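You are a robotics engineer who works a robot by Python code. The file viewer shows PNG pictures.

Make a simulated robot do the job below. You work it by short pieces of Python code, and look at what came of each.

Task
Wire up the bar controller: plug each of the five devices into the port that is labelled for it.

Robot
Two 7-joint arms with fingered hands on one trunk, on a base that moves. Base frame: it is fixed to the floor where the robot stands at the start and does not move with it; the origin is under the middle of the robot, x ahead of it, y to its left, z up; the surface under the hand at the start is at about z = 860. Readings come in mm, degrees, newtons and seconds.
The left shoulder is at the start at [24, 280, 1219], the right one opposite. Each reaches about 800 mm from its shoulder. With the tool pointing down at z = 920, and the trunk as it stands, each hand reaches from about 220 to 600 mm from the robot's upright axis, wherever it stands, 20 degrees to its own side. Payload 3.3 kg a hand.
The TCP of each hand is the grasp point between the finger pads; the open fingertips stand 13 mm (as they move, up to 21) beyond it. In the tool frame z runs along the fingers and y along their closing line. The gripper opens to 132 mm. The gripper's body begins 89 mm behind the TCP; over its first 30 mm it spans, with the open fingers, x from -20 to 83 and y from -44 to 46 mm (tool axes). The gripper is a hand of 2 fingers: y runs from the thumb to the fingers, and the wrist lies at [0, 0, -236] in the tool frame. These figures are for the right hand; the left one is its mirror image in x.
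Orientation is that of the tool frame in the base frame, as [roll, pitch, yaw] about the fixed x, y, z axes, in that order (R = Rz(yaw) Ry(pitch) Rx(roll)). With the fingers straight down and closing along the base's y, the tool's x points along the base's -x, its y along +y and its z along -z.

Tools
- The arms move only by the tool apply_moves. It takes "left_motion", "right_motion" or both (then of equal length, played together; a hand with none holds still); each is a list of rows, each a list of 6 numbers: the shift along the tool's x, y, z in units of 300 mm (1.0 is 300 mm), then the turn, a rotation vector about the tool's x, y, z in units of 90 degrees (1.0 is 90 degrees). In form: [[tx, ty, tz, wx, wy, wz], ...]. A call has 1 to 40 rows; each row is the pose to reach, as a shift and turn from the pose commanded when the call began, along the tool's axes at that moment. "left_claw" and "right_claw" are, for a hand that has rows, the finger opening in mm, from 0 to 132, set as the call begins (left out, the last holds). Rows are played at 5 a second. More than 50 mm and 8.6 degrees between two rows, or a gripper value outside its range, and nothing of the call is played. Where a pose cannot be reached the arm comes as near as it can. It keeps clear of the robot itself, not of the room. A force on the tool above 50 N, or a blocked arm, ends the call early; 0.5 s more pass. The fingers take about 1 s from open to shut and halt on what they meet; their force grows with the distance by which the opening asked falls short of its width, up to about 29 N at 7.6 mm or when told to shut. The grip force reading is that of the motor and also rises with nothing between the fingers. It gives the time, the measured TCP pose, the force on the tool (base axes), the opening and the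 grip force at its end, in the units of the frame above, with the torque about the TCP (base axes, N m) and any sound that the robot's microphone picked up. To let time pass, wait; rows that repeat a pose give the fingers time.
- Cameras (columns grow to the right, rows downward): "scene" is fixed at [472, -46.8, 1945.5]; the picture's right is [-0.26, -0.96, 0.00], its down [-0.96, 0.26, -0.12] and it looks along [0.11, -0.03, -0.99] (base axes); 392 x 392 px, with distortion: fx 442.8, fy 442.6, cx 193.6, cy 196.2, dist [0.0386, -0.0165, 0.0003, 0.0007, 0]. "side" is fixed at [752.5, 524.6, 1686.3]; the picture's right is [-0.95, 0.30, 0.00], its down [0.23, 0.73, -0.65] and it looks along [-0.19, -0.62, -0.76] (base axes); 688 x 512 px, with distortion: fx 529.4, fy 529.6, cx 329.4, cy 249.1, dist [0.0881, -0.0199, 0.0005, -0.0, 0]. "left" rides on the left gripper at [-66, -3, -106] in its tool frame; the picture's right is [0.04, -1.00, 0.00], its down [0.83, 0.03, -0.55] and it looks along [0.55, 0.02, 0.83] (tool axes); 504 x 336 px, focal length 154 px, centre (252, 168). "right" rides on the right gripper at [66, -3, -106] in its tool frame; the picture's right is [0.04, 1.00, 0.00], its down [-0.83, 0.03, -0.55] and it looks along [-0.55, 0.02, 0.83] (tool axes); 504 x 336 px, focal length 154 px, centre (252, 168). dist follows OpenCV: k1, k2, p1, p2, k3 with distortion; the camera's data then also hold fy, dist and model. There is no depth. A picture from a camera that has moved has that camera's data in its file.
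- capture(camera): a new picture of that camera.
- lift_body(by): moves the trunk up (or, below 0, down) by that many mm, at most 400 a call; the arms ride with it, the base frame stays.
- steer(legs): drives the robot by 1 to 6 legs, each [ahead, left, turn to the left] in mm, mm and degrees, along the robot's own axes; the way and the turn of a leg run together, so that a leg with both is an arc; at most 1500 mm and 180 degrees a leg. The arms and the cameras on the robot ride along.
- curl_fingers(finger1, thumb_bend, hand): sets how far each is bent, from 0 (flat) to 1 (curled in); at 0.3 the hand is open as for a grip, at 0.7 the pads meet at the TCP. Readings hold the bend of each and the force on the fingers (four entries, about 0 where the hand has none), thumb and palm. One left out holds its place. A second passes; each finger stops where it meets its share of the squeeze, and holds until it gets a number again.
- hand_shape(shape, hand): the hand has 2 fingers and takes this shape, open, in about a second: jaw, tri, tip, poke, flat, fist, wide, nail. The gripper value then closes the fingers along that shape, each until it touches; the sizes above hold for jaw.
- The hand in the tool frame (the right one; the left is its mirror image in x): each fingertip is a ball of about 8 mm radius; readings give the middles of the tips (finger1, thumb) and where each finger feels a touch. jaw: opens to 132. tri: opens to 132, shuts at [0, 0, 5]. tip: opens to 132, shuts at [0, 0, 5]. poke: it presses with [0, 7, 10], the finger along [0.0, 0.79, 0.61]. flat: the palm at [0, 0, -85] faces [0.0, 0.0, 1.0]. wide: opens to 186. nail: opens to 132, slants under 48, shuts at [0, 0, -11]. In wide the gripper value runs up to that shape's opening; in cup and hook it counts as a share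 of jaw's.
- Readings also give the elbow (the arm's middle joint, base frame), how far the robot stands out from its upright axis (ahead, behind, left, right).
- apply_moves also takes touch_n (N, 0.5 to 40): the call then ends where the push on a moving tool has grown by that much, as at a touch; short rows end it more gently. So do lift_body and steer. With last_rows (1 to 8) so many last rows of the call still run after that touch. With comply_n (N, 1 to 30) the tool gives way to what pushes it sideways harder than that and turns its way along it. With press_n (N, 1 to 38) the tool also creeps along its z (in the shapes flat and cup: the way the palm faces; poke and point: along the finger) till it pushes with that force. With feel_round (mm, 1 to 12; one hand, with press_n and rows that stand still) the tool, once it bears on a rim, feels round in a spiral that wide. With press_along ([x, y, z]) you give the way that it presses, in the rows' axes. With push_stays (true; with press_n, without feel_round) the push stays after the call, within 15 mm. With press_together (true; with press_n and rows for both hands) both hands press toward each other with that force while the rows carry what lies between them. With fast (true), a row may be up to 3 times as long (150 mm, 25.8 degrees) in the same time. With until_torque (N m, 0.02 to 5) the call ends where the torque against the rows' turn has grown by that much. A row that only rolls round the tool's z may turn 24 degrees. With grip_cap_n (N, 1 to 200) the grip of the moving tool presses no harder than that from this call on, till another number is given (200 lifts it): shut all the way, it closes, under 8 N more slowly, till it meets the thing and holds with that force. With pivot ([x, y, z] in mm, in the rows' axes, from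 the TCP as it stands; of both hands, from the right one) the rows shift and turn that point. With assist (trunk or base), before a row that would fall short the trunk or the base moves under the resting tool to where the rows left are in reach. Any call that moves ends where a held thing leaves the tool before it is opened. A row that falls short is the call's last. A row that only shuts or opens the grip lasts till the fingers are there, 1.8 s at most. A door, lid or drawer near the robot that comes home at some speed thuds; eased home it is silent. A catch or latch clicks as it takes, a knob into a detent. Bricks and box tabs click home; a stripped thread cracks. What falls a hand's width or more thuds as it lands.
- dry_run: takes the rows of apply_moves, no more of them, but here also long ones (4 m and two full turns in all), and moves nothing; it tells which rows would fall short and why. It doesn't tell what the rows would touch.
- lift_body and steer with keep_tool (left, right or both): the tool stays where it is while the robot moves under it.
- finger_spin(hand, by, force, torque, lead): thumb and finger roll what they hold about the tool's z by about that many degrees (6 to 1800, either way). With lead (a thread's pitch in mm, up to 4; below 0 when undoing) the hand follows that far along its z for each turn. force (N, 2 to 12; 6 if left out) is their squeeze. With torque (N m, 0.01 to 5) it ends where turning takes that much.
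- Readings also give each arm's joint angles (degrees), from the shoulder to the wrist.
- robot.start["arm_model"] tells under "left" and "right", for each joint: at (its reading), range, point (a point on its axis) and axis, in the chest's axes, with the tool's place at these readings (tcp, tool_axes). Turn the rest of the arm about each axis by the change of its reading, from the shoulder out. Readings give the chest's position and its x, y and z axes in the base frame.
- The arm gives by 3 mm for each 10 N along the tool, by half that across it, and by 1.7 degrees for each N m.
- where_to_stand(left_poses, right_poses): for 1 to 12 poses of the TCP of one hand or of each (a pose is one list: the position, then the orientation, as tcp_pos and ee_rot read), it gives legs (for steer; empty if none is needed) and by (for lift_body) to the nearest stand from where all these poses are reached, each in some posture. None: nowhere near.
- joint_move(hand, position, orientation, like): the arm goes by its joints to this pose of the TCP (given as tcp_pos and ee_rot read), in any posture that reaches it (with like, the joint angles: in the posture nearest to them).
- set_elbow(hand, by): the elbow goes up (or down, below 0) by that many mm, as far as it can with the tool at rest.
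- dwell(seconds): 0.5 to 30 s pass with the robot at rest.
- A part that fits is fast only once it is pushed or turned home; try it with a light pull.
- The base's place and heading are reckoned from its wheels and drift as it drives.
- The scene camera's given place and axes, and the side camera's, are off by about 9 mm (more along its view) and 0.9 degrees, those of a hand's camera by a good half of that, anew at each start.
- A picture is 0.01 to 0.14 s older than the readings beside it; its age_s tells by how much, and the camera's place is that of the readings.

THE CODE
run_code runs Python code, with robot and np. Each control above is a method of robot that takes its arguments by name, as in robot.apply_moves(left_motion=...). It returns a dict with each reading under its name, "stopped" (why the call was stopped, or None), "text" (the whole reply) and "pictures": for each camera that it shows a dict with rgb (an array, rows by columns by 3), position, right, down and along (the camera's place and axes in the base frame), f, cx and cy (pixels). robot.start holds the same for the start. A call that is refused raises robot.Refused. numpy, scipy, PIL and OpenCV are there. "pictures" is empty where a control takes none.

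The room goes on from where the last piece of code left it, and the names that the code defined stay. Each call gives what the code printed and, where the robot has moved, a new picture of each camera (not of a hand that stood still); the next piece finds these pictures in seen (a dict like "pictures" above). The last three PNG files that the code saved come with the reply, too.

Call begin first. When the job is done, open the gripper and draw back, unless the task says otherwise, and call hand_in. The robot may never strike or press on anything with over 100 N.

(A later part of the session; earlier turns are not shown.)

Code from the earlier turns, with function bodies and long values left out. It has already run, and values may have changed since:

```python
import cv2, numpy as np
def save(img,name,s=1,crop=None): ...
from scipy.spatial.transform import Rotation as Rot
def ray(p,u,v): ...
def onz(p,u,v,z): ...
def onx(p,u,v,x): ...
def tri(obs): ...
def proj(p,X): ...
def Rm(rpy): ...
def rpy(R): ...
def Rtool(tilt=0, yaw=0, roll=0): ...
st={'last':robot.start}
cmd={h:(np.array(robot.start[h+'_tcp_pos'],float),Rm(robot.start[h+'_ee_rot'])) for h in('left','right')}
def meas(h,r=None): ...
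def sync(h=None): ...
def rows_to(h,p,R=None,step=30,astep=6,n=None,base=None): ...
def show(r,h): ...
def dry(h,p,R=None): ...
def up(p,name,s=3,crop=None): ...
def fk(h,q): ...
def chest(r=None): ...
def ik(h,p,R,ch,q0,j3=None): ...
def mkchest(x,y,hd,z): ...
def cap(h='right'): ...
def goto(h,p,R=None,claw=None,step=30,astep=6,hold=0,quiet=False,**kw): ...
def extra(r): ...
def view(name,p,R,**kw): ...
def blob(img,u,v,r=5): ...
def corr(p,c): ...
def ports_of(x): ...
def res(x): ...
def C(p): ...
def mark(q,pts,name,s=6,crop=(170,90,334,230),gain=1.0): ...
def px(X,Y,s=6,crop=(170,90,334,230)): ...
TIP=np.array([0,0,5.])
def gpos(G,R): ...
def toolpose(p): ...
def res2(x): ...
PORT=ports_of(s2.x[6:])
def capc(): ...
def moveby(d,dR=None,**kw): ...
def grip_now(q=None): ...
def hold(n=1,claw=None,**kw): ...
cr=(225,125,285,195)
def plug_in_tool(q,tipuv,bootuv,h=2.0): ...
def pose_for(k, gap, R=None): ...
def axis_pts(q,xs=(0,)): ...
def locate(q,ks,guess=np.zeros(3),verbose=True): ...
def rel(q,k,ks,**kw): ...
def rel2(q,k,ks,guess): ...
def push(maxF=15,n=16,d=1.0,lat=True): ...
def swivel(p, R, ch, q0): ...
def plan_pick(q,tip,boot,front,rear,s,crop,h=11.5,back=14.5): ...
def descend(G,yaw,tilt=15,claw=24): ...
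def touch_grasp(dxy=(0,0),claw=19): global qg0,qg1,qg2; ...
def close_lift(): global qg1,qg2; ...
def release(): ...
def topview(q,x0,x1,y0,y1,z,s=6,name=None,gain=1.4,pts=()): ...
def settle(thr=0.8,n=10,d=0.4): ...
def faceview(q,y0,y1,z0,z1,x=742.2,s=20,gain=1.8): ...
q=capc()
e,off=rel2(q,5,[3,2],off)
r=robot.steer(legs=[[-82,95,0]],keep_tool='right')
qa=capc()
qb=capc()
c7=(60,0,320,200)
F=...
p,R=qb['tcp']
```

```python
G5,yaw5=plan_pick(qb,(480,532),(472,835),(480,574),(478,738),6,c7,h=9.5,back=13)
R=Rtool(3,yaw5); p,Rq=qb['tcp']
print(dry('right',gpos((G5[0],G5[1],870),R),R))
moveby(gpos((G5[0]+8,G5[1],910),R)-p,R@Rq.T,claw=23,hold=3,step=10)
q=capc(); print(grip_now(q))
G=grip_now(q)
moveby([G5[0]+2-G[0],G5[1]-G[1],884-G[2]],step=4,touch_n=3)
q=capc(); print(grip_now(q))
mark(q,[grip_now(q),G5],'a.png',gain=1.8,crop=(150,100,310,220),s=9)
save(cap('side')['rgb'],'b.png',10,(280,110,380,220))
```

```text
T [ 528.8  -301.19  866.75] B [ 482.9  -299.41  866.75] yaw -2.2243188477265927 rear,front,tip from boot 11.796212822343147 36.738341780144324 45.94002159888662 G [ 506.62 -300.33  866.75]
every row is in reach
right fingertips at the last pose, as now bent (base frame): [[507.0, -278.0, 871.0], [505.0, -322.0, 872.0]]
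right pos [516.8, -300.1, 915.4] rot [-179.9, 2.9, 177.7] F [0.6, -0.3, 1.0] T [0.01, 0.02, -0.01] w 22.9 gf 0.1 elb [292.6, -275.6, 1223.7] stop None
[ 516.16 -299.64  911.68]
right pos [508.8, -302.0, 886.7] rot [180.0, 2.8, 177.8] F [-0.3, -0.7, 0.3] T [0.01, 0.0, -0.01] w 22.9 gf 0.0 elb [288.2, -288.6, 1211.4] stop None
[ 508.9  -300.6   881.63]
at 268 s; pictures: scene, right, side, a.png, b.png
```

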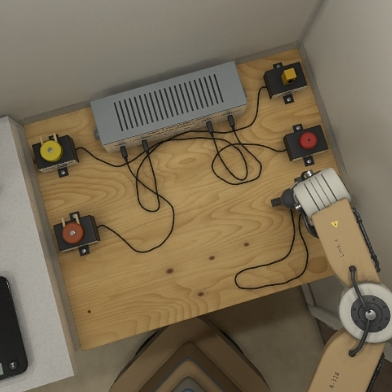

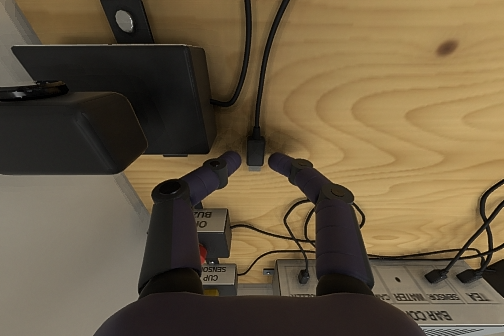

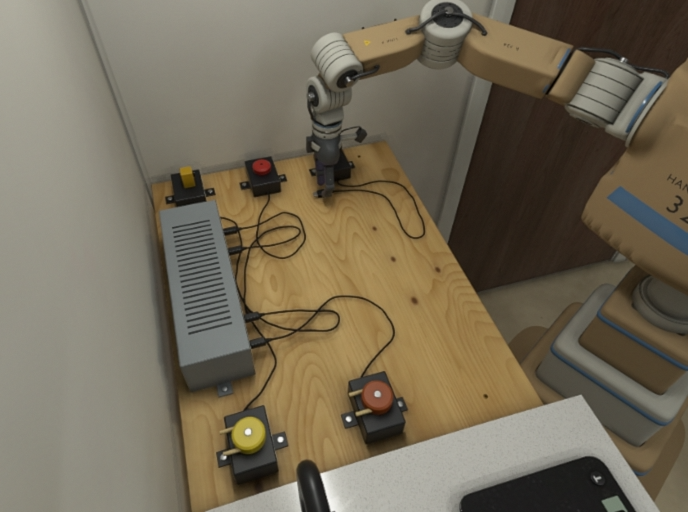

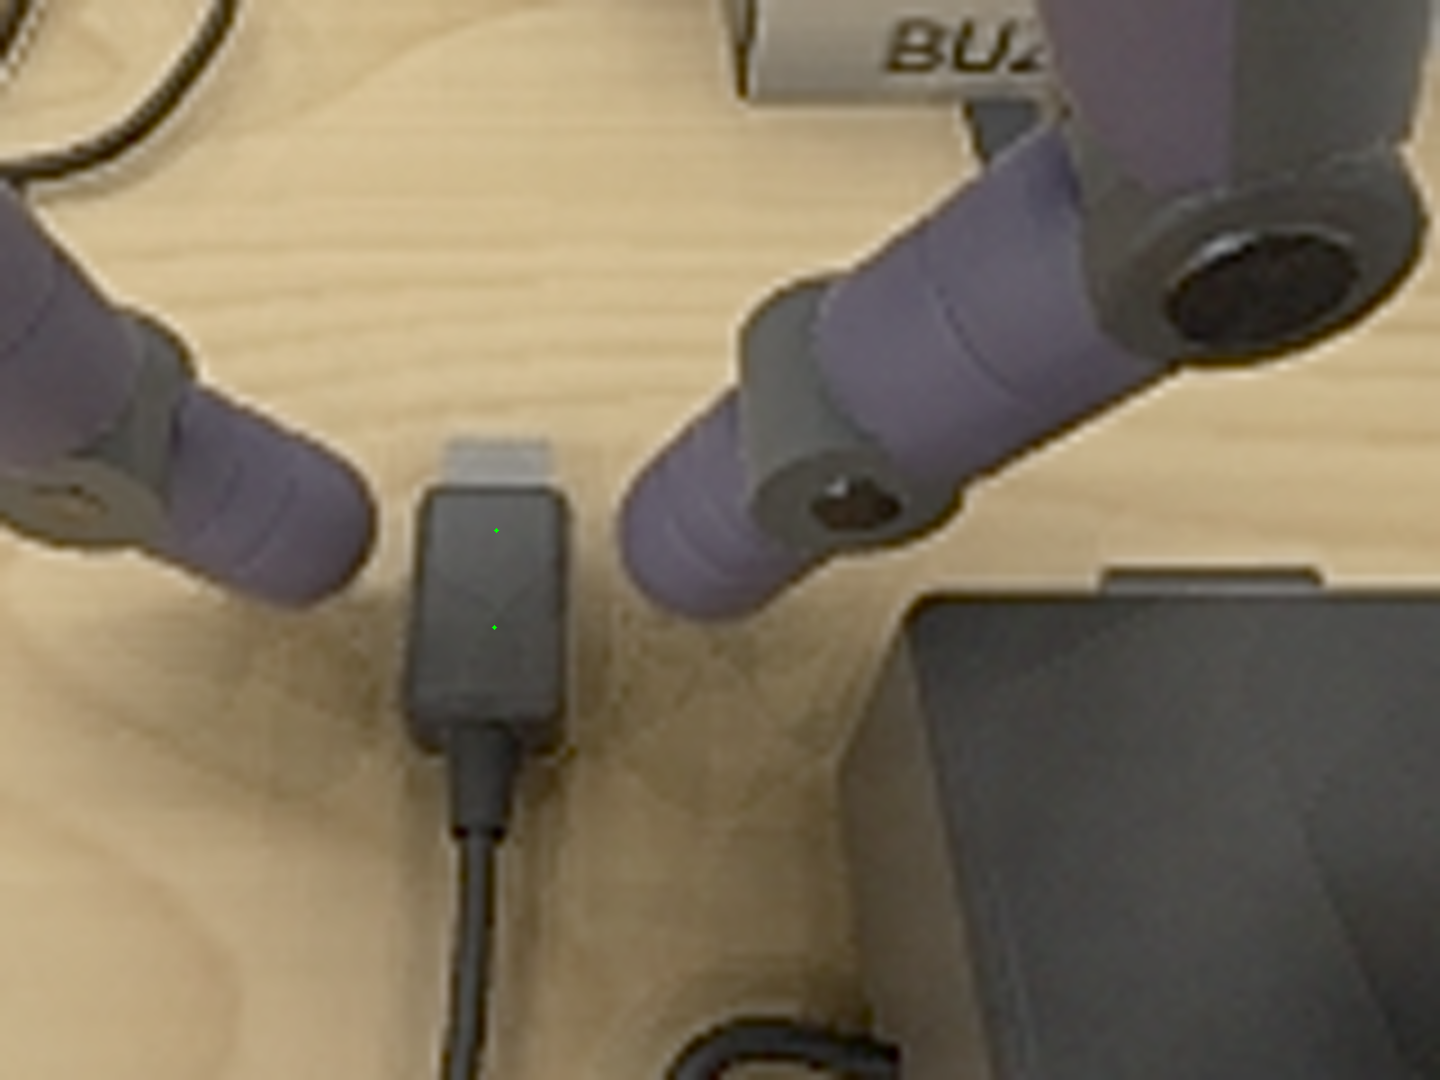

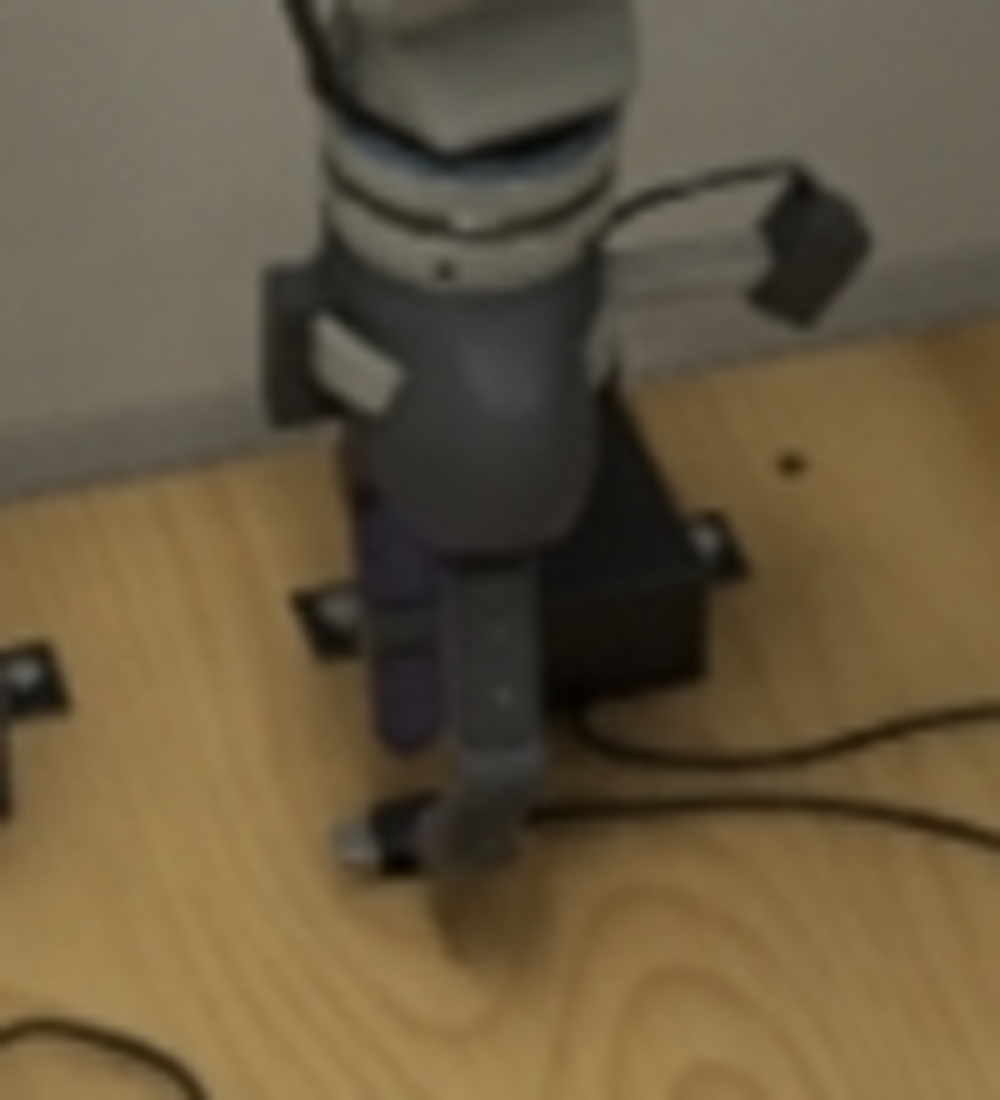

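```python
moveby([-1.0,0.4,-8],step=2,touch_n=3.5); print(grip_now())
settle(n=14,d=0.5,thr=1.0)
qg0=capc(); print(grip_now(qg0))
mark(qg0,[grip_now(qg0)],'a.png',gain=1.8,crop=(170,110,300,210),s=10)
```

```text
right pos [507.4, -300.9, 879.3] rot [180.0, 2.8, 177.7] F [0.5, -0.3, 0.3] T [0.0, -0.01, -0.03] w 22.9 gf 0.0 elb [286.9, -292.8, 1203.2] stop None
[ 507.41 -300.13  875.04]
0 [507.4, -300.9, 879.4] [0.0, 0.0, 0.0, 0.0, 0.1, 0.1] [0.2, 0.1, -0.6]
1 [507.4, -300.9, 878.2] [0.1, 0.0, 0.1, 0.1, 0.0, 0.0] [-0.4, -0.5, 0.0]
2 [506.2, -300.9, 877.9] [0.1, 0.1, 0.0, 0.1, 0.1, 0.0] [-0.3, -0.4, 0.5]
3 [506.2, -300.9, 877.9] [0.0, 0.1, 0.0, 0.1, 0.1, 0.0] [0.3, 0.5, 0.4]
4 [508.4, -301.0, 877.5] [0.1, 0.0, 0.0, 0.0, 0.1, 0.1] [-0.4, -0.2, -0.4]
5 [508.5, -301.0, 877.6] [0.1, 0.0, 0.0, 0.1, 0.0, 0.0] [-0.7, 0.6, -0.1]
6 [508.5, -301.0, 877.6] [0.0, 0.0, 0.0, 0.1, 0.1, 0.0] [0.5, -0.3, 0.9]
7 [508.1, -301.7, 875.6] [0.0, 0.0, 0.0, 0.0, 0.1, 0.0] [0.3, -0.1, -0.3]
8 [508.1, -301.6, 875.7] [0.1, 0.0, 0.0, 0.0, 0.0, 0.1] [0.0, 0.2, -0.5]
9 [509.0, -301.2, 874.7] [0.0, 0.0, 0.1, 0.1, 0.0, 0.0] [-0.2, 0.2, -0.7]
10 [509.0, -301.2, 874.8] [0.1, 0.0, 0.0, 0.1, 0.0, 0.1] [0.3, -0.4, -1.2]
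11 [508.9, -301.1, 874.5] [1.0, 0.0, 0.0, 0.0, 1.0, 0.0] [0.1, -0.3, 1.9]
[ 508.55 -300.76  868.8 ]
at 276 s; pictures: scene, right, side, a.png
```

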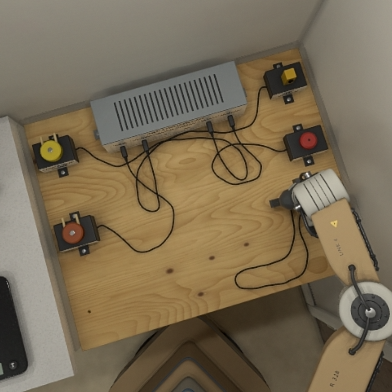

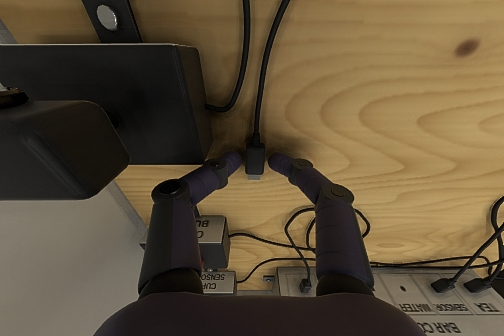

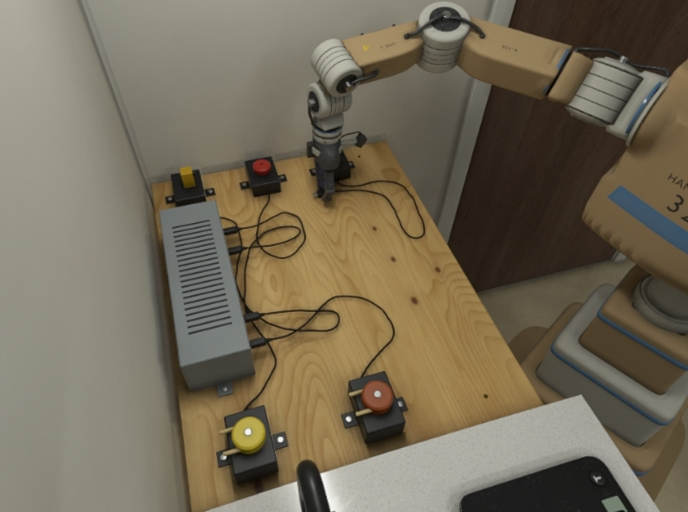

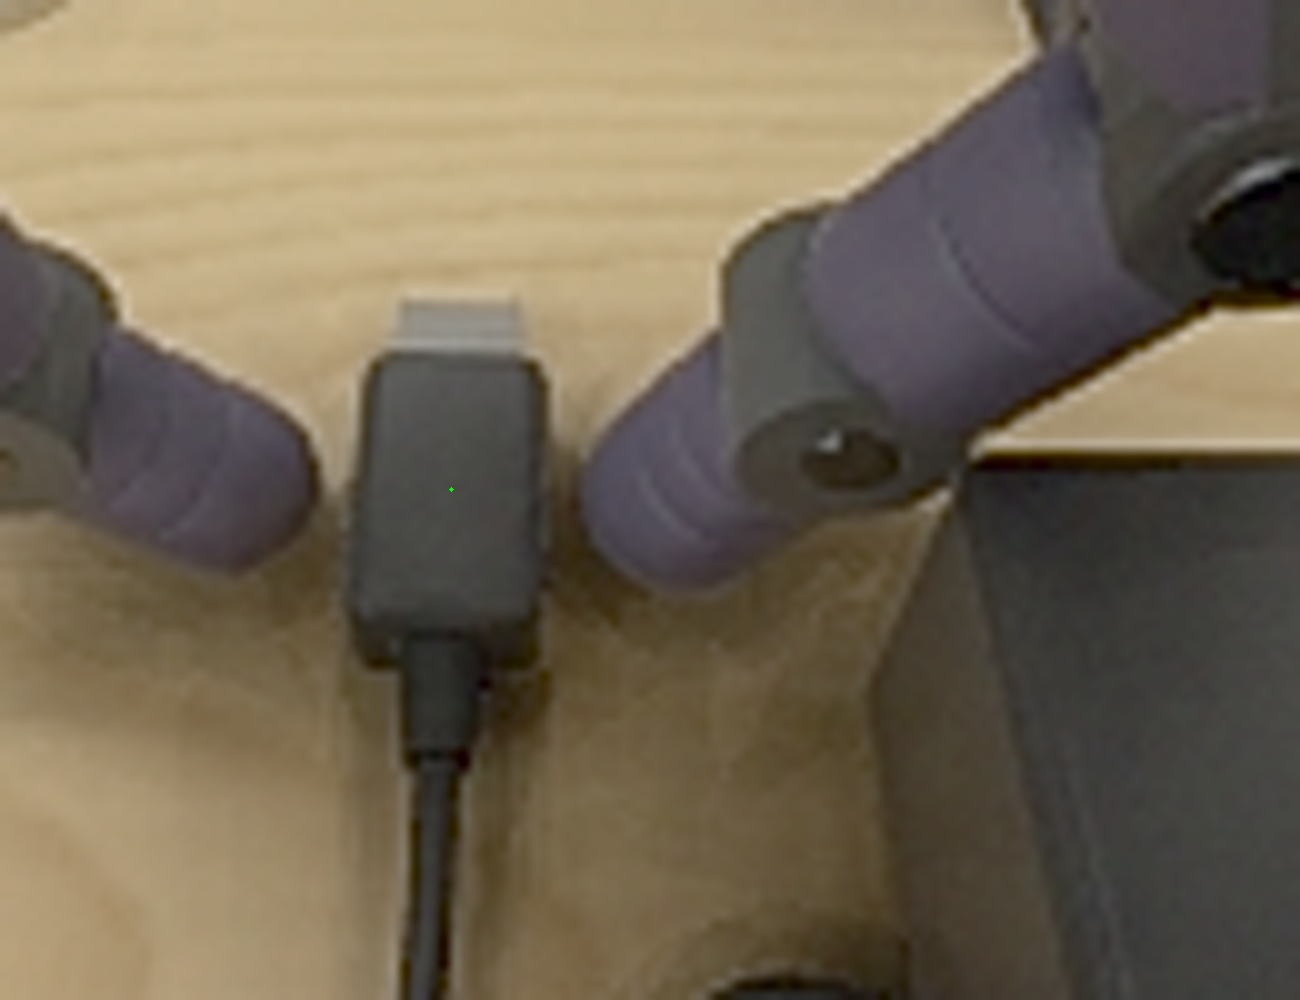

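```python
hold(3,claw=0,grip_cap_n=7)
hold(4,claw=0,grip_cap_n=200)
qg1=capc()
moveby([3,3,20],step=5,hold=2)
qg2=capc()
save(np.hstack([mark(q,[grip_now(q)],None,gain=1.6,crop=cr,s=12) for q in(qg1,qg2)]),'a.png')
```

```text
right pos [508.7, -301.5, 874.3] rot [-179.9, 2.8, 177.7] F [-0.7, -0.5, 2.4] T [-0.05, 0.03, 0.01] w 15.1 gf 6.8 elb [289.5, -289.9, 1200.3] stop None
   ff [5.2, 0.0, 0.0, 0.1, 7.3, 0.0] [[-0.4, 13.9, 4.4], [0.0, -15.1, 3.1]] [0.11, -0.37, 2.47]
right pos [508.4, -302.2, 873.2] rot [-179.9, 2.8, 177.8] F [0.6, -0.6, 2.2] T [-0.05, 0.01, 0.03] w 13.6 gf 29.0 elb [289.5, -289.9, 1200.3] stop None
   ff [26.3, 0.0, 0.1, 0.0, 26.9, 0.1] [[-0.4, 13.1, 4.1], [-0.1, -13.0, 3.7]] [-0.07, -0.6, 0.9]
right pos [510.6, -298.3, 893.8] rot [180.0, 2.8, 177.8] F [-0.9, 0.0, 0.7] T [-0.01, -0.01, -0.03] w 13.6 gf 28.8 elb [290.7, -286.2, 1210.9] stop None
at 279 s; pictures: scene, right, side, a.png
```

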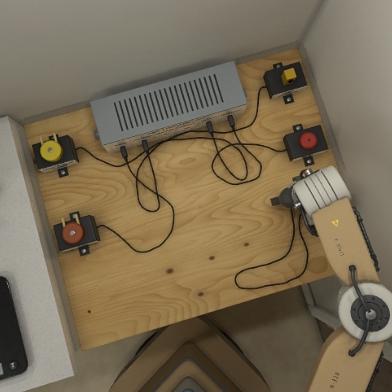

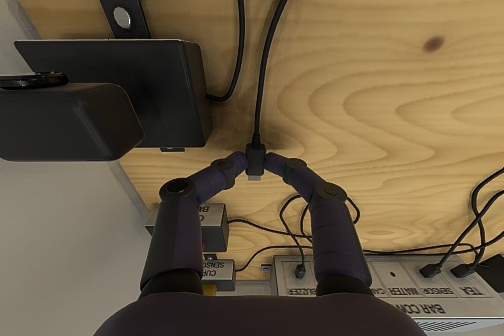

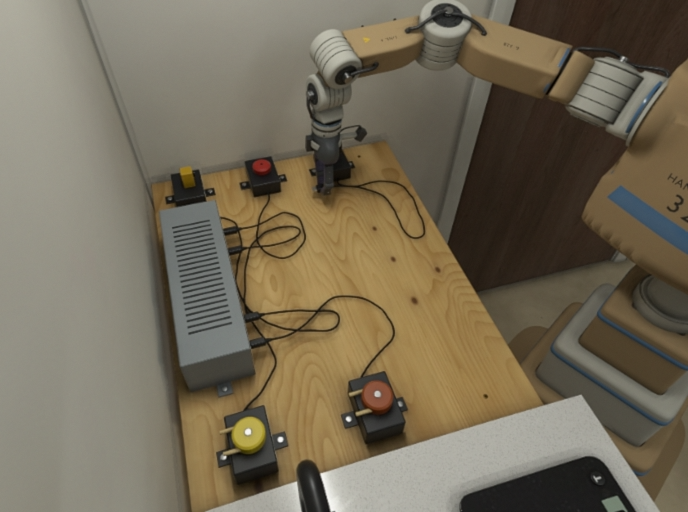

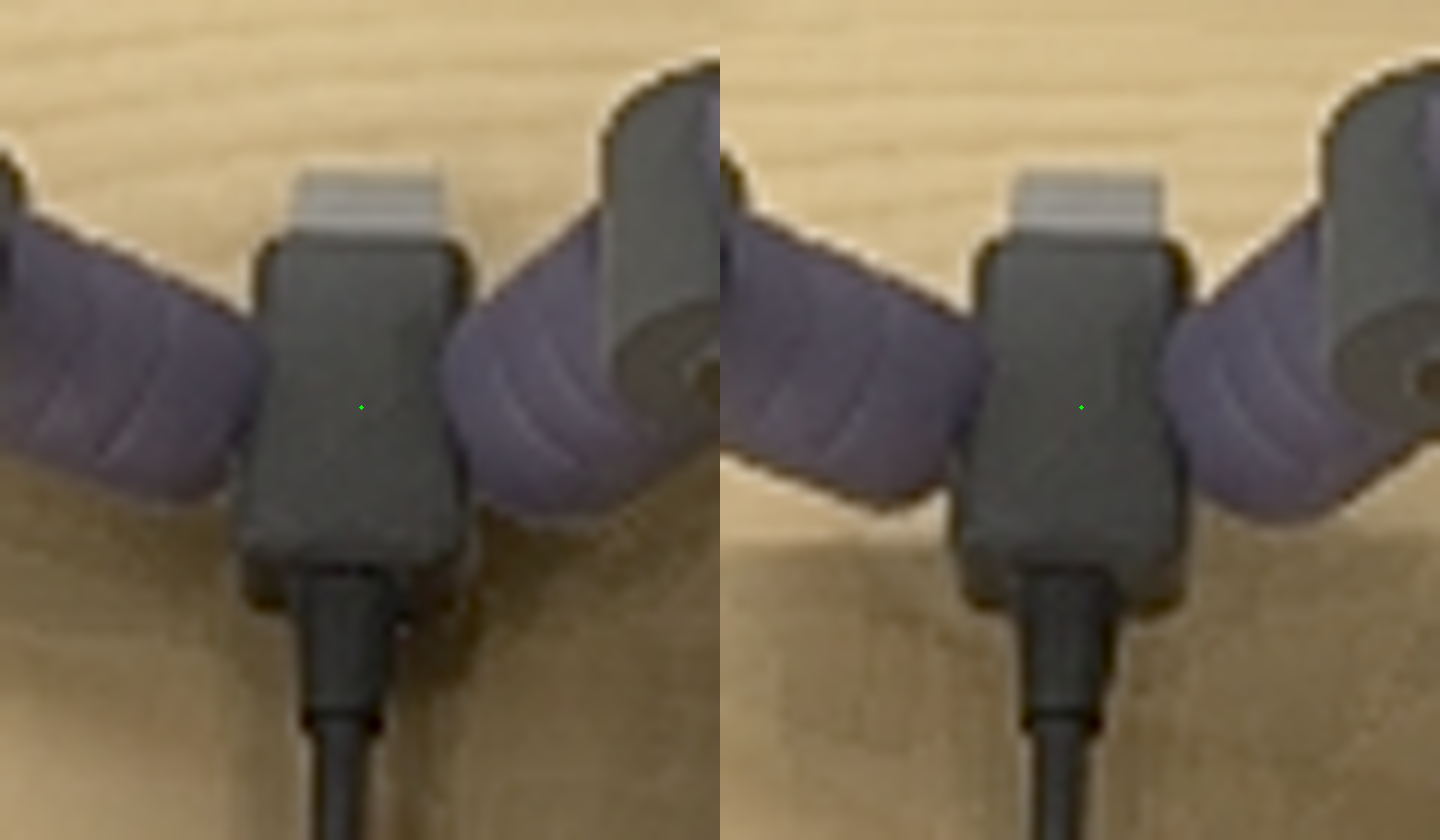

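```python
Rc_=Rot.from_euler('z',2.2,degrees=True).as_matrix()@cmd['right'][1]
goto('right',(520,-250,900),step=12)
goto('right',(535,-160,900),Rc_,step=15)
r=robot.steer(legs=[[84,-100,0]],keep_tool='right'); st['last']=r; sync()
print(extra(r),r['robot x, y, heading']); show(r,'right')
goto('right',(550,-105,890),Rc_,step=15,hold=1)
q=capc(); G=grip_now(q); print(G,rpy(q['tcp'][1]))
moveby([0,0,874-G[2]],step=3,hold=1)
r=moveby([0,0,-10],step=0.6,touch_n=3); print(grip_now(),r['right_wrist_force'])
q=capc(); mark(q,[grip_now(q)],'a.png',gain=1.6,crop=cr,s=12)
```

```text
right pos [521.5, -249.5, 899.3] rot [-179.9, 2.8, 177.8] F [0.5, 0.8, -1.2] T [-0.01, -0.02, 0.01] w 13.6 gf 29.0 elb [301.8, -270.9, 1217.2] stop None
right pos [535.6, -159.6, 899.1] rot [-179.8, 2.4, 179.9] F [-0.8, 0.5, -0.3] T [0.01, 0.03, -0.02] w 13.6 gf 28.8 elb [325.6, -229.1, 1224.5] stop None
 [34.4, 78.6, 29.2]
right pos [538.7, -163.1, 900.9] rot [-179.9, 2.4, 179.9] F [0.2, -0.3, -0.3] T [0.01, -0.02, -0.01] w 13.6 gf 28.8 elb [413.8, -331.2, 1216.3] stop None
right pos [550.1, -104.2, 888.5] rot [179.8, 2.9, 179.8] F [-0.5, -0.8, 0.2] T [-0.01, -0.02, 0.0] w 13.6 gf 28.8 elb [445.0, -283.4, 1227.8] stop None
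[ 549.   -103.54  883.24] [179.79   2.99 179.88]
right pos [549.9, -104.2, 881.2] rot [179.8, 2.9, 179.8] F [1.0, 0.2, -0.2] T [-0.01, -0.01, -0.01] w 13.6 gf 29.3 elb [446.9, -282.7, 1225.5] stop None
>> stopped in row 15 (right hand): the force on the tool changed by as much as was asked; the commanded pose now lies on the row's line, as far along as the tool got
!! stopped/err stopped in row 15 (right hand): the force on the tool changed by as much as was asked; the commanded pose now lies on the row's line, as far along as the tool got 4.1
right pos [549.2, -106.2, 874.6] rot [179.8, 2.9, 179.8] F [0.9, -0.6, -0.9] T [-0.05, 0.01, -0.01] w 13.7 gf 28.7 elb [448.1, -286.2, 1220.6] stop stopped in row 15 (right hand): the force on the tool changed by as much as was asked; the commanded pose now lies on the row's line, as far along as the tool got
[ 549.03 -105.05  868.42] [0.9, -0.6, -0.9]
at 292 s; pictures: scene, right, left, side, a.png
```

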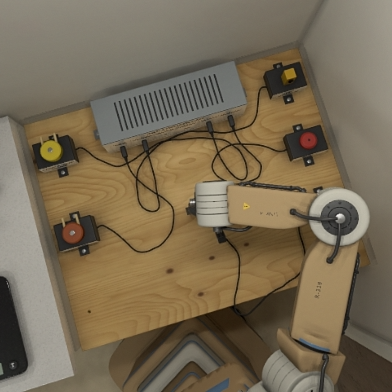

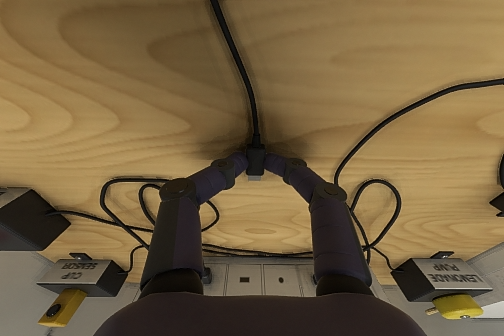

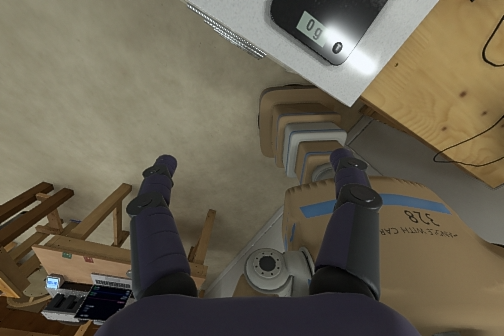

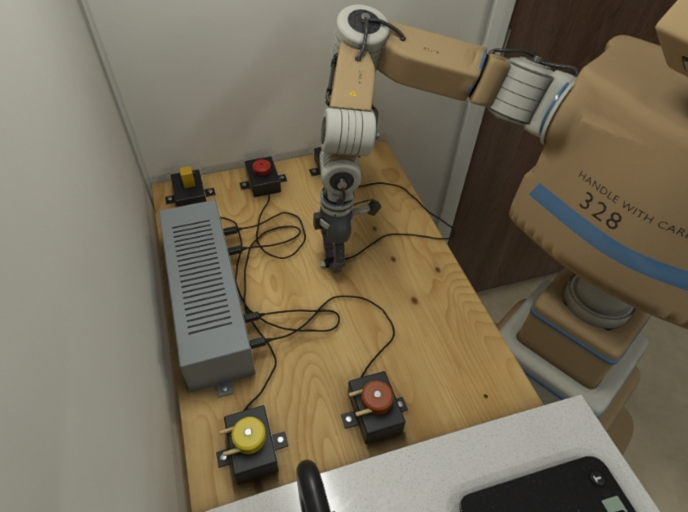

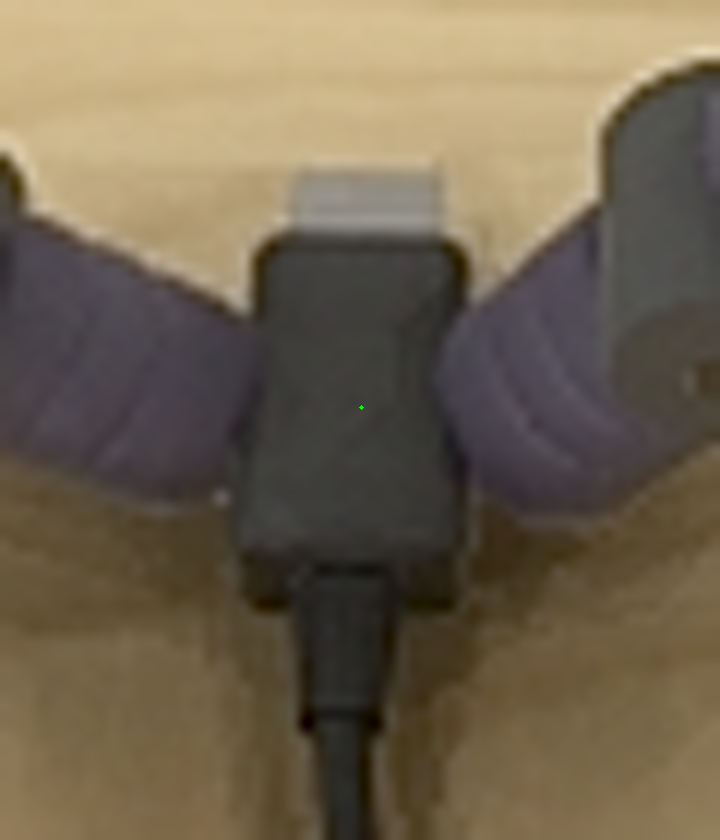

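```python
moveby([0,0,12],step=6,quiet=True)
print(dry('right',cmd['right'][0]+[100,10,0]))
moveby([100,10,0],step=10,hold=1)
q=capc(); G=grip_now(q); print(G,rpy(q['tcp'][1]))
moveby([0,0,874-G[2]],step=3,hold=1)
r=moveby([0,0,-10],step=0.6,touch_n=3); print(grip_now(),r['right_wrist_force'])
```

```text
every row is in reach
right fingertips at the last pose, as now bent (base frame): [[650.0, -83.0, 882.0], [650.0, -109.0, 882.0]]
right pos [651.2, -95.5, 885.3] rot [-180.0, 3.0, 179.9] F [0.3, 0.2, 0.5] T [-0.03, 0.03, 0.01] w 13.7 gf 28.5 elb [467.5, -219.3, 1231.0] stop None
[651.34 -94.23 880.03] [179.88   3.07 179.79]
right pos [649.8, -94.8, 880.0] rot [-180.0, 3.2, 179.8] F [-0.7, 0.7, 0.1] T [-0.03, 0.02, 0.0] w 13.7 gf 29.0 elb [470.8, -222.5, 1230.3] stop None
>> stopped in row 13 (right hand): the force on the tool changed by as much as was asked; the commanded pose now lies on the row's line, as far along as the tool got
!! stopped/err stopped in row 13 (right hand): the force on the tool changed by as much as was asked; the commanded pose now lies on the row's line, as far along as the tool got 3.3
right pos [650.6, -95.5, 873.5] rot [-180.0, 3.2, 179.8] F [0.8, -0.9, 1.2] T [-0.03, 0.01, 0.03] w 13.7 gf 28.6 elb [472.4, -218.8, 1222.1] stop stopped in row 13 (right hand): the force on the tool changed by as much as was asked; the commanded pose now lies on the row's line, as far along as the tool got
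[648.99 -95.01 868.93] [0.8, -0.9, 1.2]
at 300 s; pictures: scene, right, side
```

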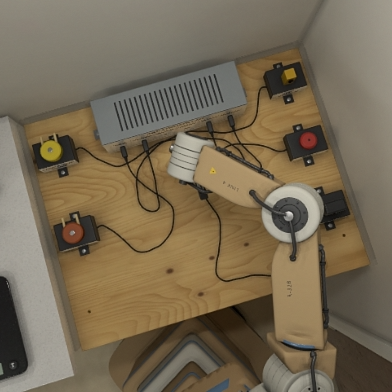

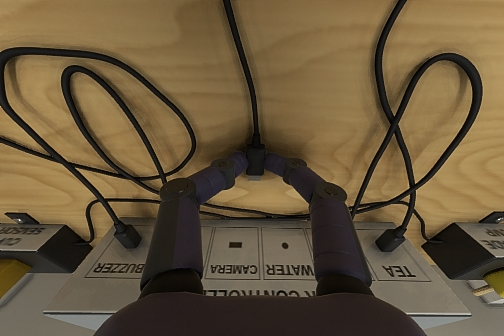

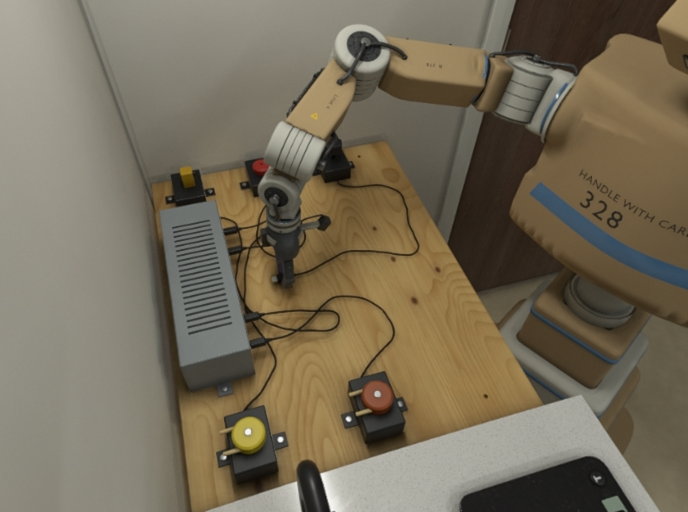

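```python
hold(5,claw=23)
moveby([0,0,18],step=6,quiet=True)
R=Rtool(15,0)
goto('right',gpos((655,-95,892),R),R,hold=2,astep=3)
q=capc(); c8=(215,100,295,190)
mark(q,[grip_now(q)],'a.png',gain=1.6,crop=c8,s=12)
```

```text
right pos [650.5, -95.4, 873.6] rot [179.9, 3.2, 179.8] F [0.2, 0.4, 2.4] T [0.08, 0.01, 0.0] w 23.6 gf 0.1 elb [473.3, -221.1, 1224.7] stop None
   ff [2.0, 0.1, 0.0, 0.1, 0.0, 0.1] [[-0.2, 18.3, 4.9], [-0.6, -17.7, 3.1]] [0.04, -0.08, 1.82]
right pos [651.8, -94.3, 896.9] rot [-179.9, 14.6, 179.9] F [-0.2, -0.3, 0.0] T [0.01, -0.01, 0.01] w 22.9 gf 0.2 elb [457.4, -255.3, 1232.2] stop None
at 304 s; pictures: scene, right, side, a.png
```

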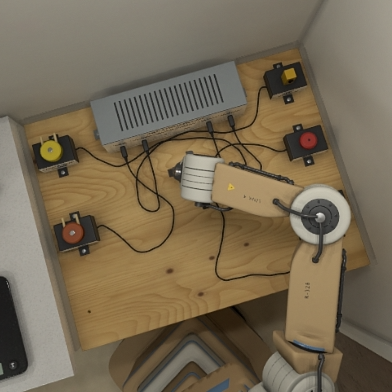

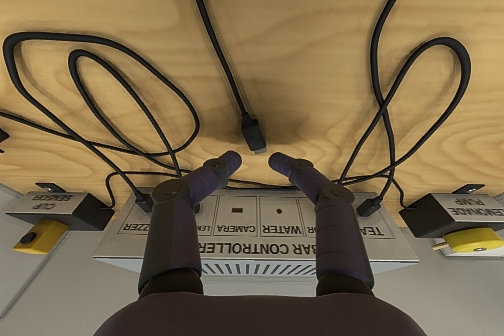

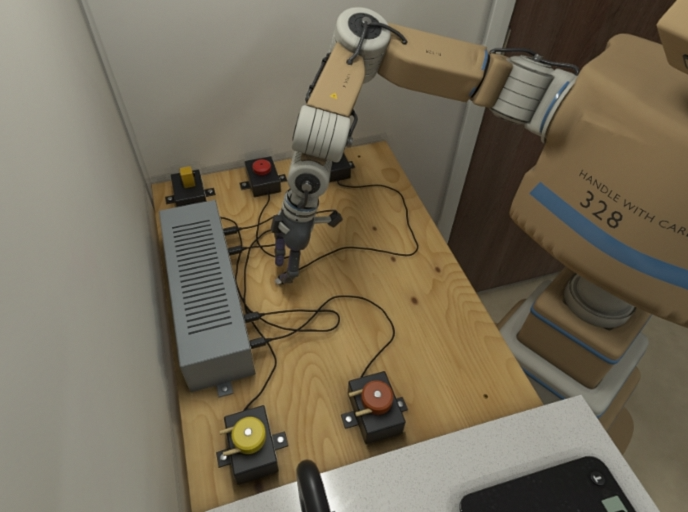

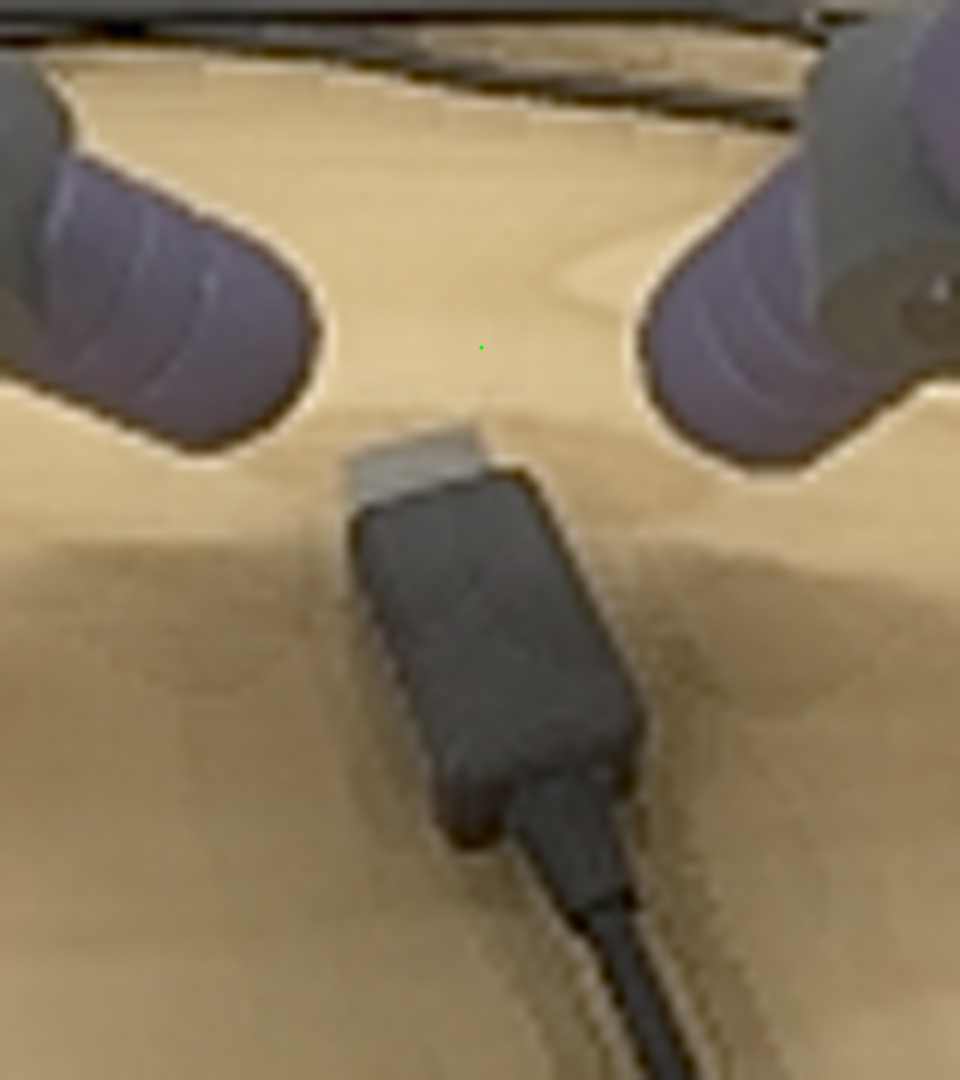

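```python
G5,yaw5=plan_pick(q,(408,458),(605,912),(440,492),(540,735),12,c8,h=10,back=15)
descend(G5,yaw5,claw=23)
q=capc(); mark(q,[grip_now(q),G5],'a.png',gain=1.6,crop=c8,s=12)
```

```text
T [664.8  -87.72 867.  ] B [ 623.53 -104.57  867.  ] yaw 22.205967341675127 rear,front,tip from boot 12.120620629920566 36.3309281854165 44.569596145374426 G [643.28 -96.5  867.  ]
right pos [643.8, -98.4, 885.2] rot [180.0, 15.0, -157.6] F [1.0, 0.9, 0.6] T [0.03, -0.01, 0.01] w 22.9 gf 0.0 elb [449.7, -285.4, 1218.7] stop None
now [644.33 -97.44 880.55]
at 305 s; pictures: scene, right, side, a.png
```

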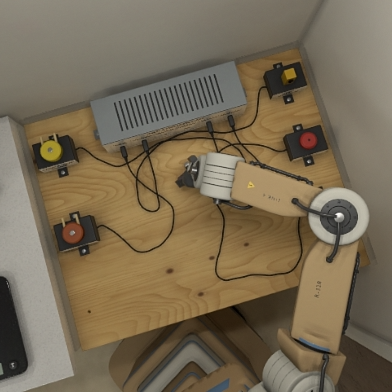

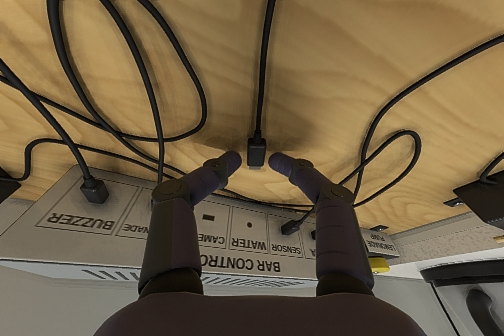

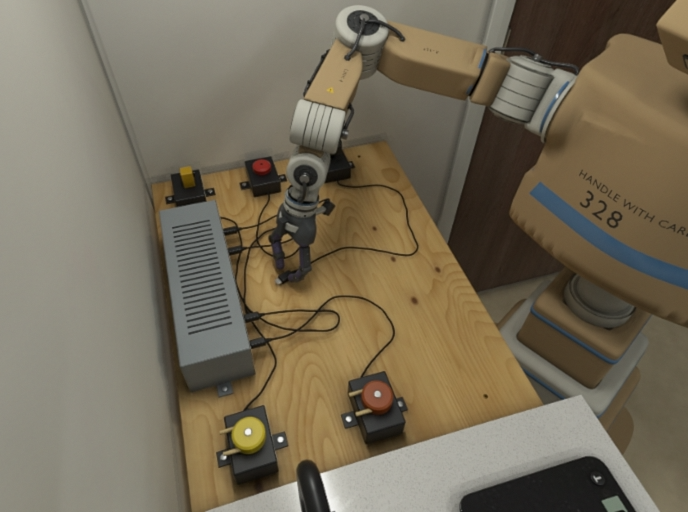

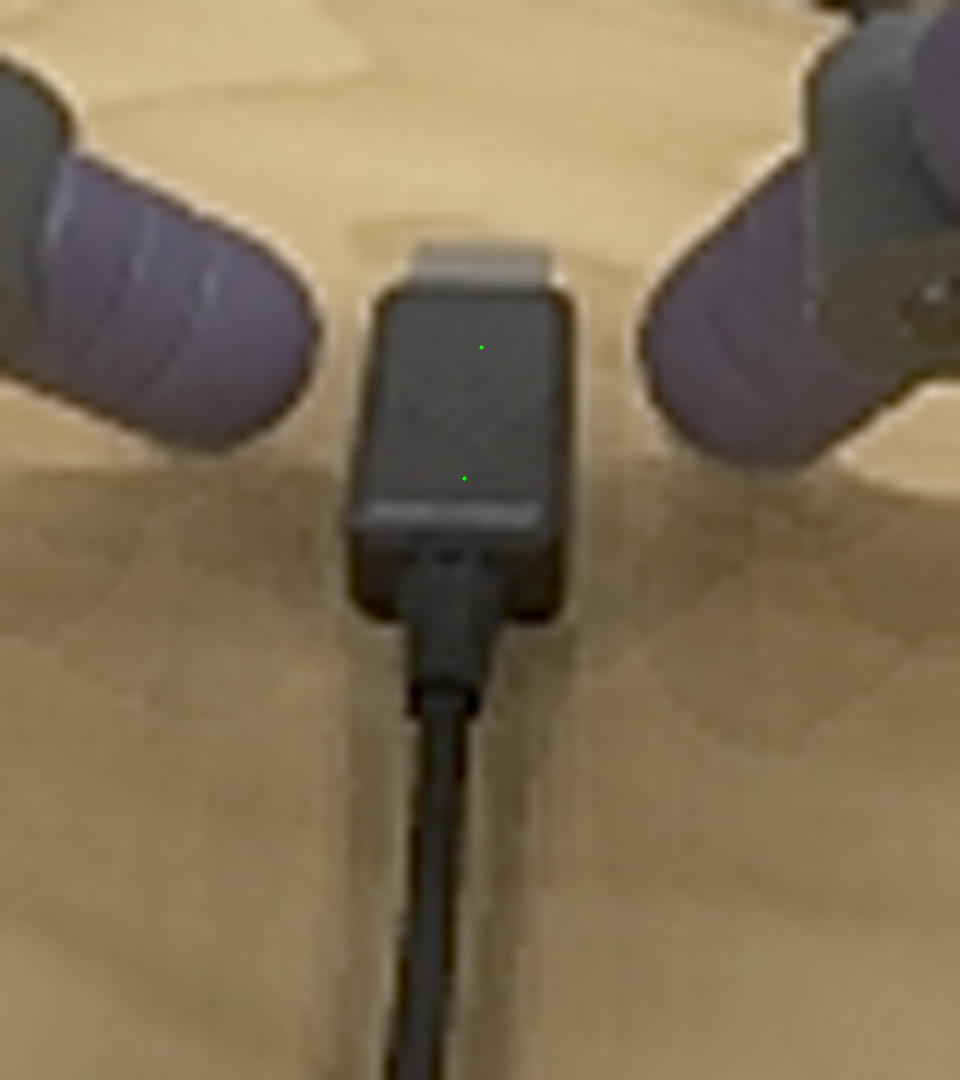

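```python
moveby([-1.2,0.4,-8],hold=2); print(grip_now())
settle(n=14,d=0.5,thr=0.8)
print(grip_now())
close_lift()
```

```text
right pos [642.5, -96.4, 876.4] rot [180.0, 15.0, -157.7] F [0.6, 0.0, 0.7] T [0.01, -0.02, 0.01] w 22.9 gf 0.0 elb [447.5, -285.3, 1214.4] stop None
[644.03 -95.21 871.53]
0 [642.5, -96.4, 876.5] [0.1, 0.0, 0.0, 0.1, 0.0, 0.0] [0.5, -0.2, -0.4]
1 [642.0, -96.1, 875.7] [0.1, 0.0, 0.0, 0.0, 0.0, 0.0] [0.2, -0.1, 0.5]
2 [642.6, -98.1, 875.1] [0.1, 0.0, 0.0, 0.0, 0.2, 0.0] [-0.8, 0.1, 1.2]
3 [642.6, -98.0, 875.1] [0.0, 0.0, 0.0, 0.0, 0.1, 0.0] [0.6, 0.6, -0.4]
4 [642.9, -98.0, 874.9] [0.6, 0.1, 0.0, 0.0, 1.3, 0.0] [0.1, -0.8, 3.0]
[644.65 -96.91 869.83]
right pos [642.0, -98.4, 874.9] rot [180.0, 15.0, -157.7] F [0.0, -0.1, 1.9] T [-0.05, 0.02, -0.02] w 15.2 gf 5.1 elb [446.0, -285.0, 1214.4] stop None
   ff [5.4, 0.0, 0.1, 0.0, 6.9, 0.0] [[-0.2, 13.6, 4.8], [-0.1, -14.6, 3.9]] [0.03, -0.16, 2.42]
right pos [641.8, -98.2, 874.8] rot [180.0, 15.0, -157.7] F [0.3, 0.0, 1.5] T [-0.03, 0.0, 0.02] w 14.7 gf 12.8 elb [449.7, -285.1, 1215.6] stop None
   ff [11.4, 0.0, 0.1, 0.0, 12.8, 0.0] [[-0.2, 13.6, 4.8], [-0.8, -13.4, 4.0]] [0.15, -0.44, 1.34]
right pos [642.8, -96.9, 899.8] rot [179.9, 15.0, -157.7] F [-0.8, 0.2, -0.3] T [-0.01, 0.0, 0.01] w 14.3 gf 13.1 elb [443.5, -286.9, 1226.0] stop None
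at 312 s; pictures: scene, right, side, a.png
```

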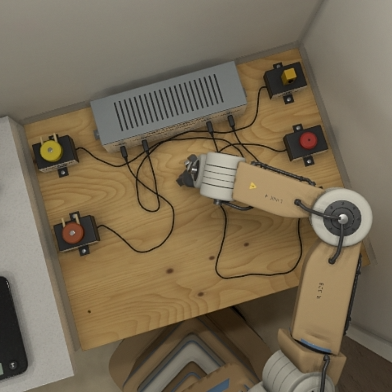

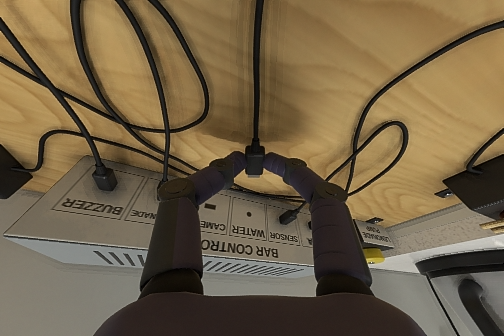

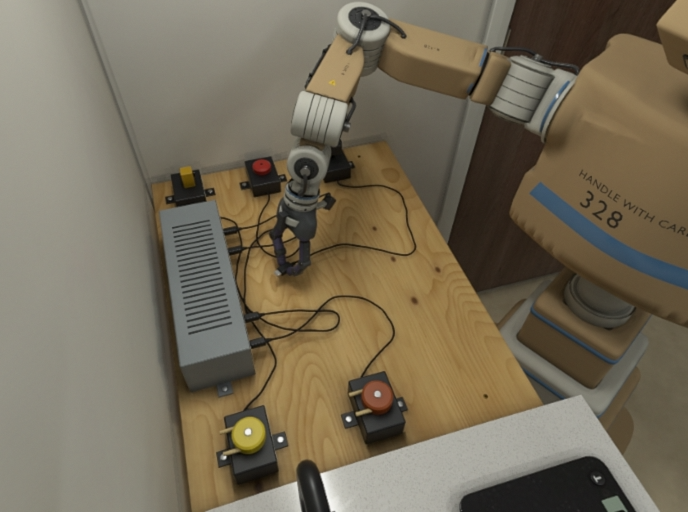

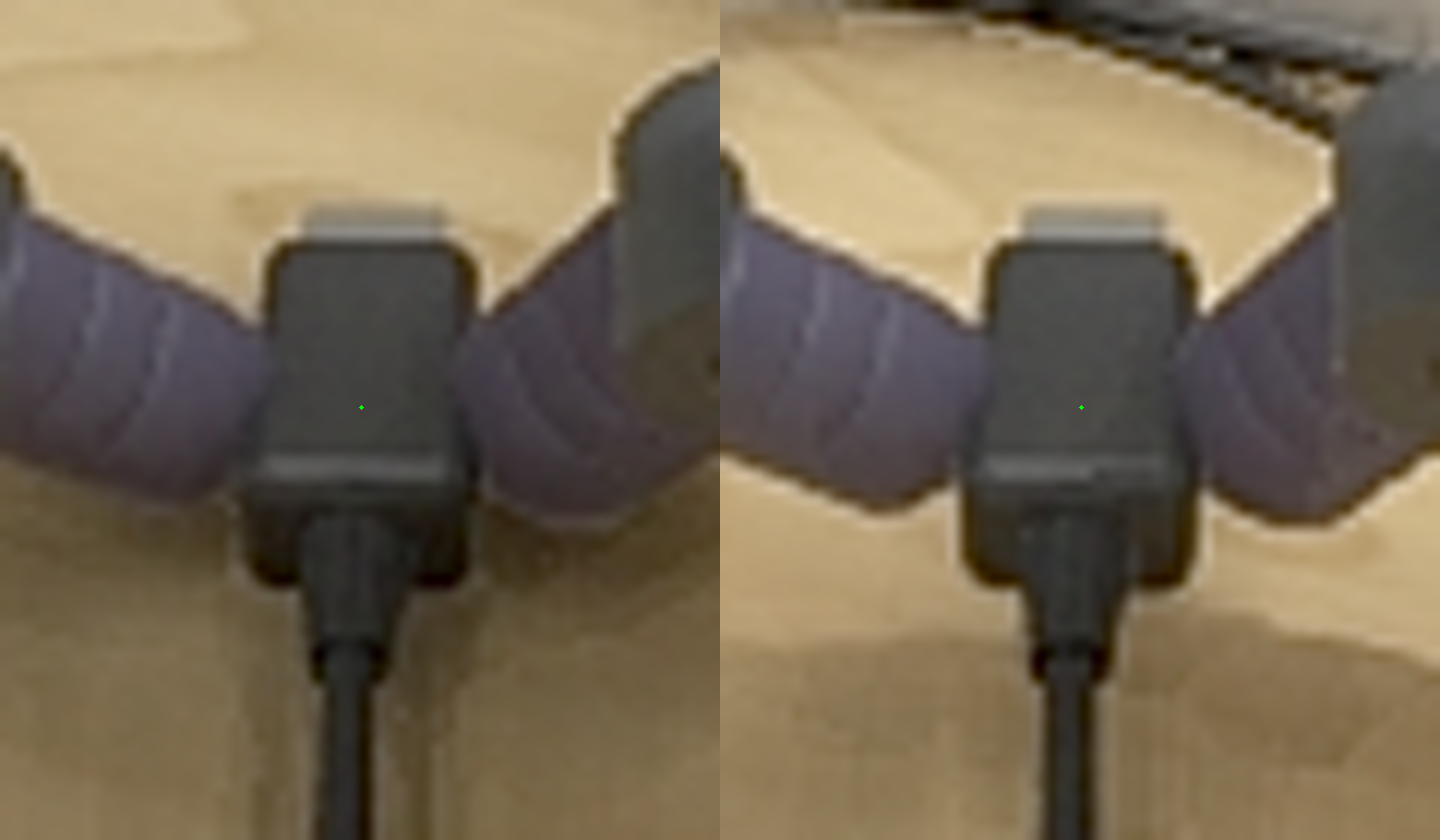

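```python
p,R=qg1['tcp']; G=p+R@TIP
T=onz(qg1,*px(375,206,12,cr),G[2]+0.1)-[0,0,2.1]; B=onz(qg1,*px(346,665,12,cr),G[2]-2)
d=(T-B)/np.linalg.norm(T-B); print(T-G,np.linalg.norm(T-B),np.degrees(np.arctan2(d[1],d[0])),rpy(R))
Tt,dt=R.T@(T-p),R.T@d
qq=qg2['tcp'][1]; d=qq@dt; Ru=Rot.from_euler('z',-np.arctan2(d[1],d[0])).as_matrix()@cmd['right'][1]
p,R=pose_for(3,28,Ru); print(dry('right',p+[40,0,0],R))
goto('right',p+[-20,3,4],R,step=10,astep=4)
goto('right',p+[0,0,1],R,step=10,hold=2)
q=capc(); print(np.degrees(q['tcp'][1]@dt))
mark(q,list(axis_pts(q))+list(PORT),'a.png',gain=1.4,crop=(120,110,400,230),s=6)
```

```text
[21.5   8.92 -2.  ] 44.73587873586414 22.579789101524756 [ 179.82   15.06 -157.62]
every row is in reach
right fingertips at the last pose, as now bent (base frame): [[731.0, -101.0, 895.0], [730.0, -129.0, 896.0]]
right pos [669.9, -110.2, 905.1] rot [-179.7, 14.8, 179.9] F [-0.2, -0.5, -0.5] T [-0.01, 0.0, 0.01] w 14.3 gf 13.2 elb [457.0, -257.6, 1228.1] stop None
right pos [689.1, -114.1, 902.7] rot [179.8, 15.3, 179.8] F [-0.1, 0.1, 0.4] T [-0.03, -0.03, 0.03] w 14.3 gf 13.3 elb [459.2, -255.3, 1227.2] stop None
[57.3   0.11  0.13]
at 315 s; pictures: scene, right, side, a.png
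```

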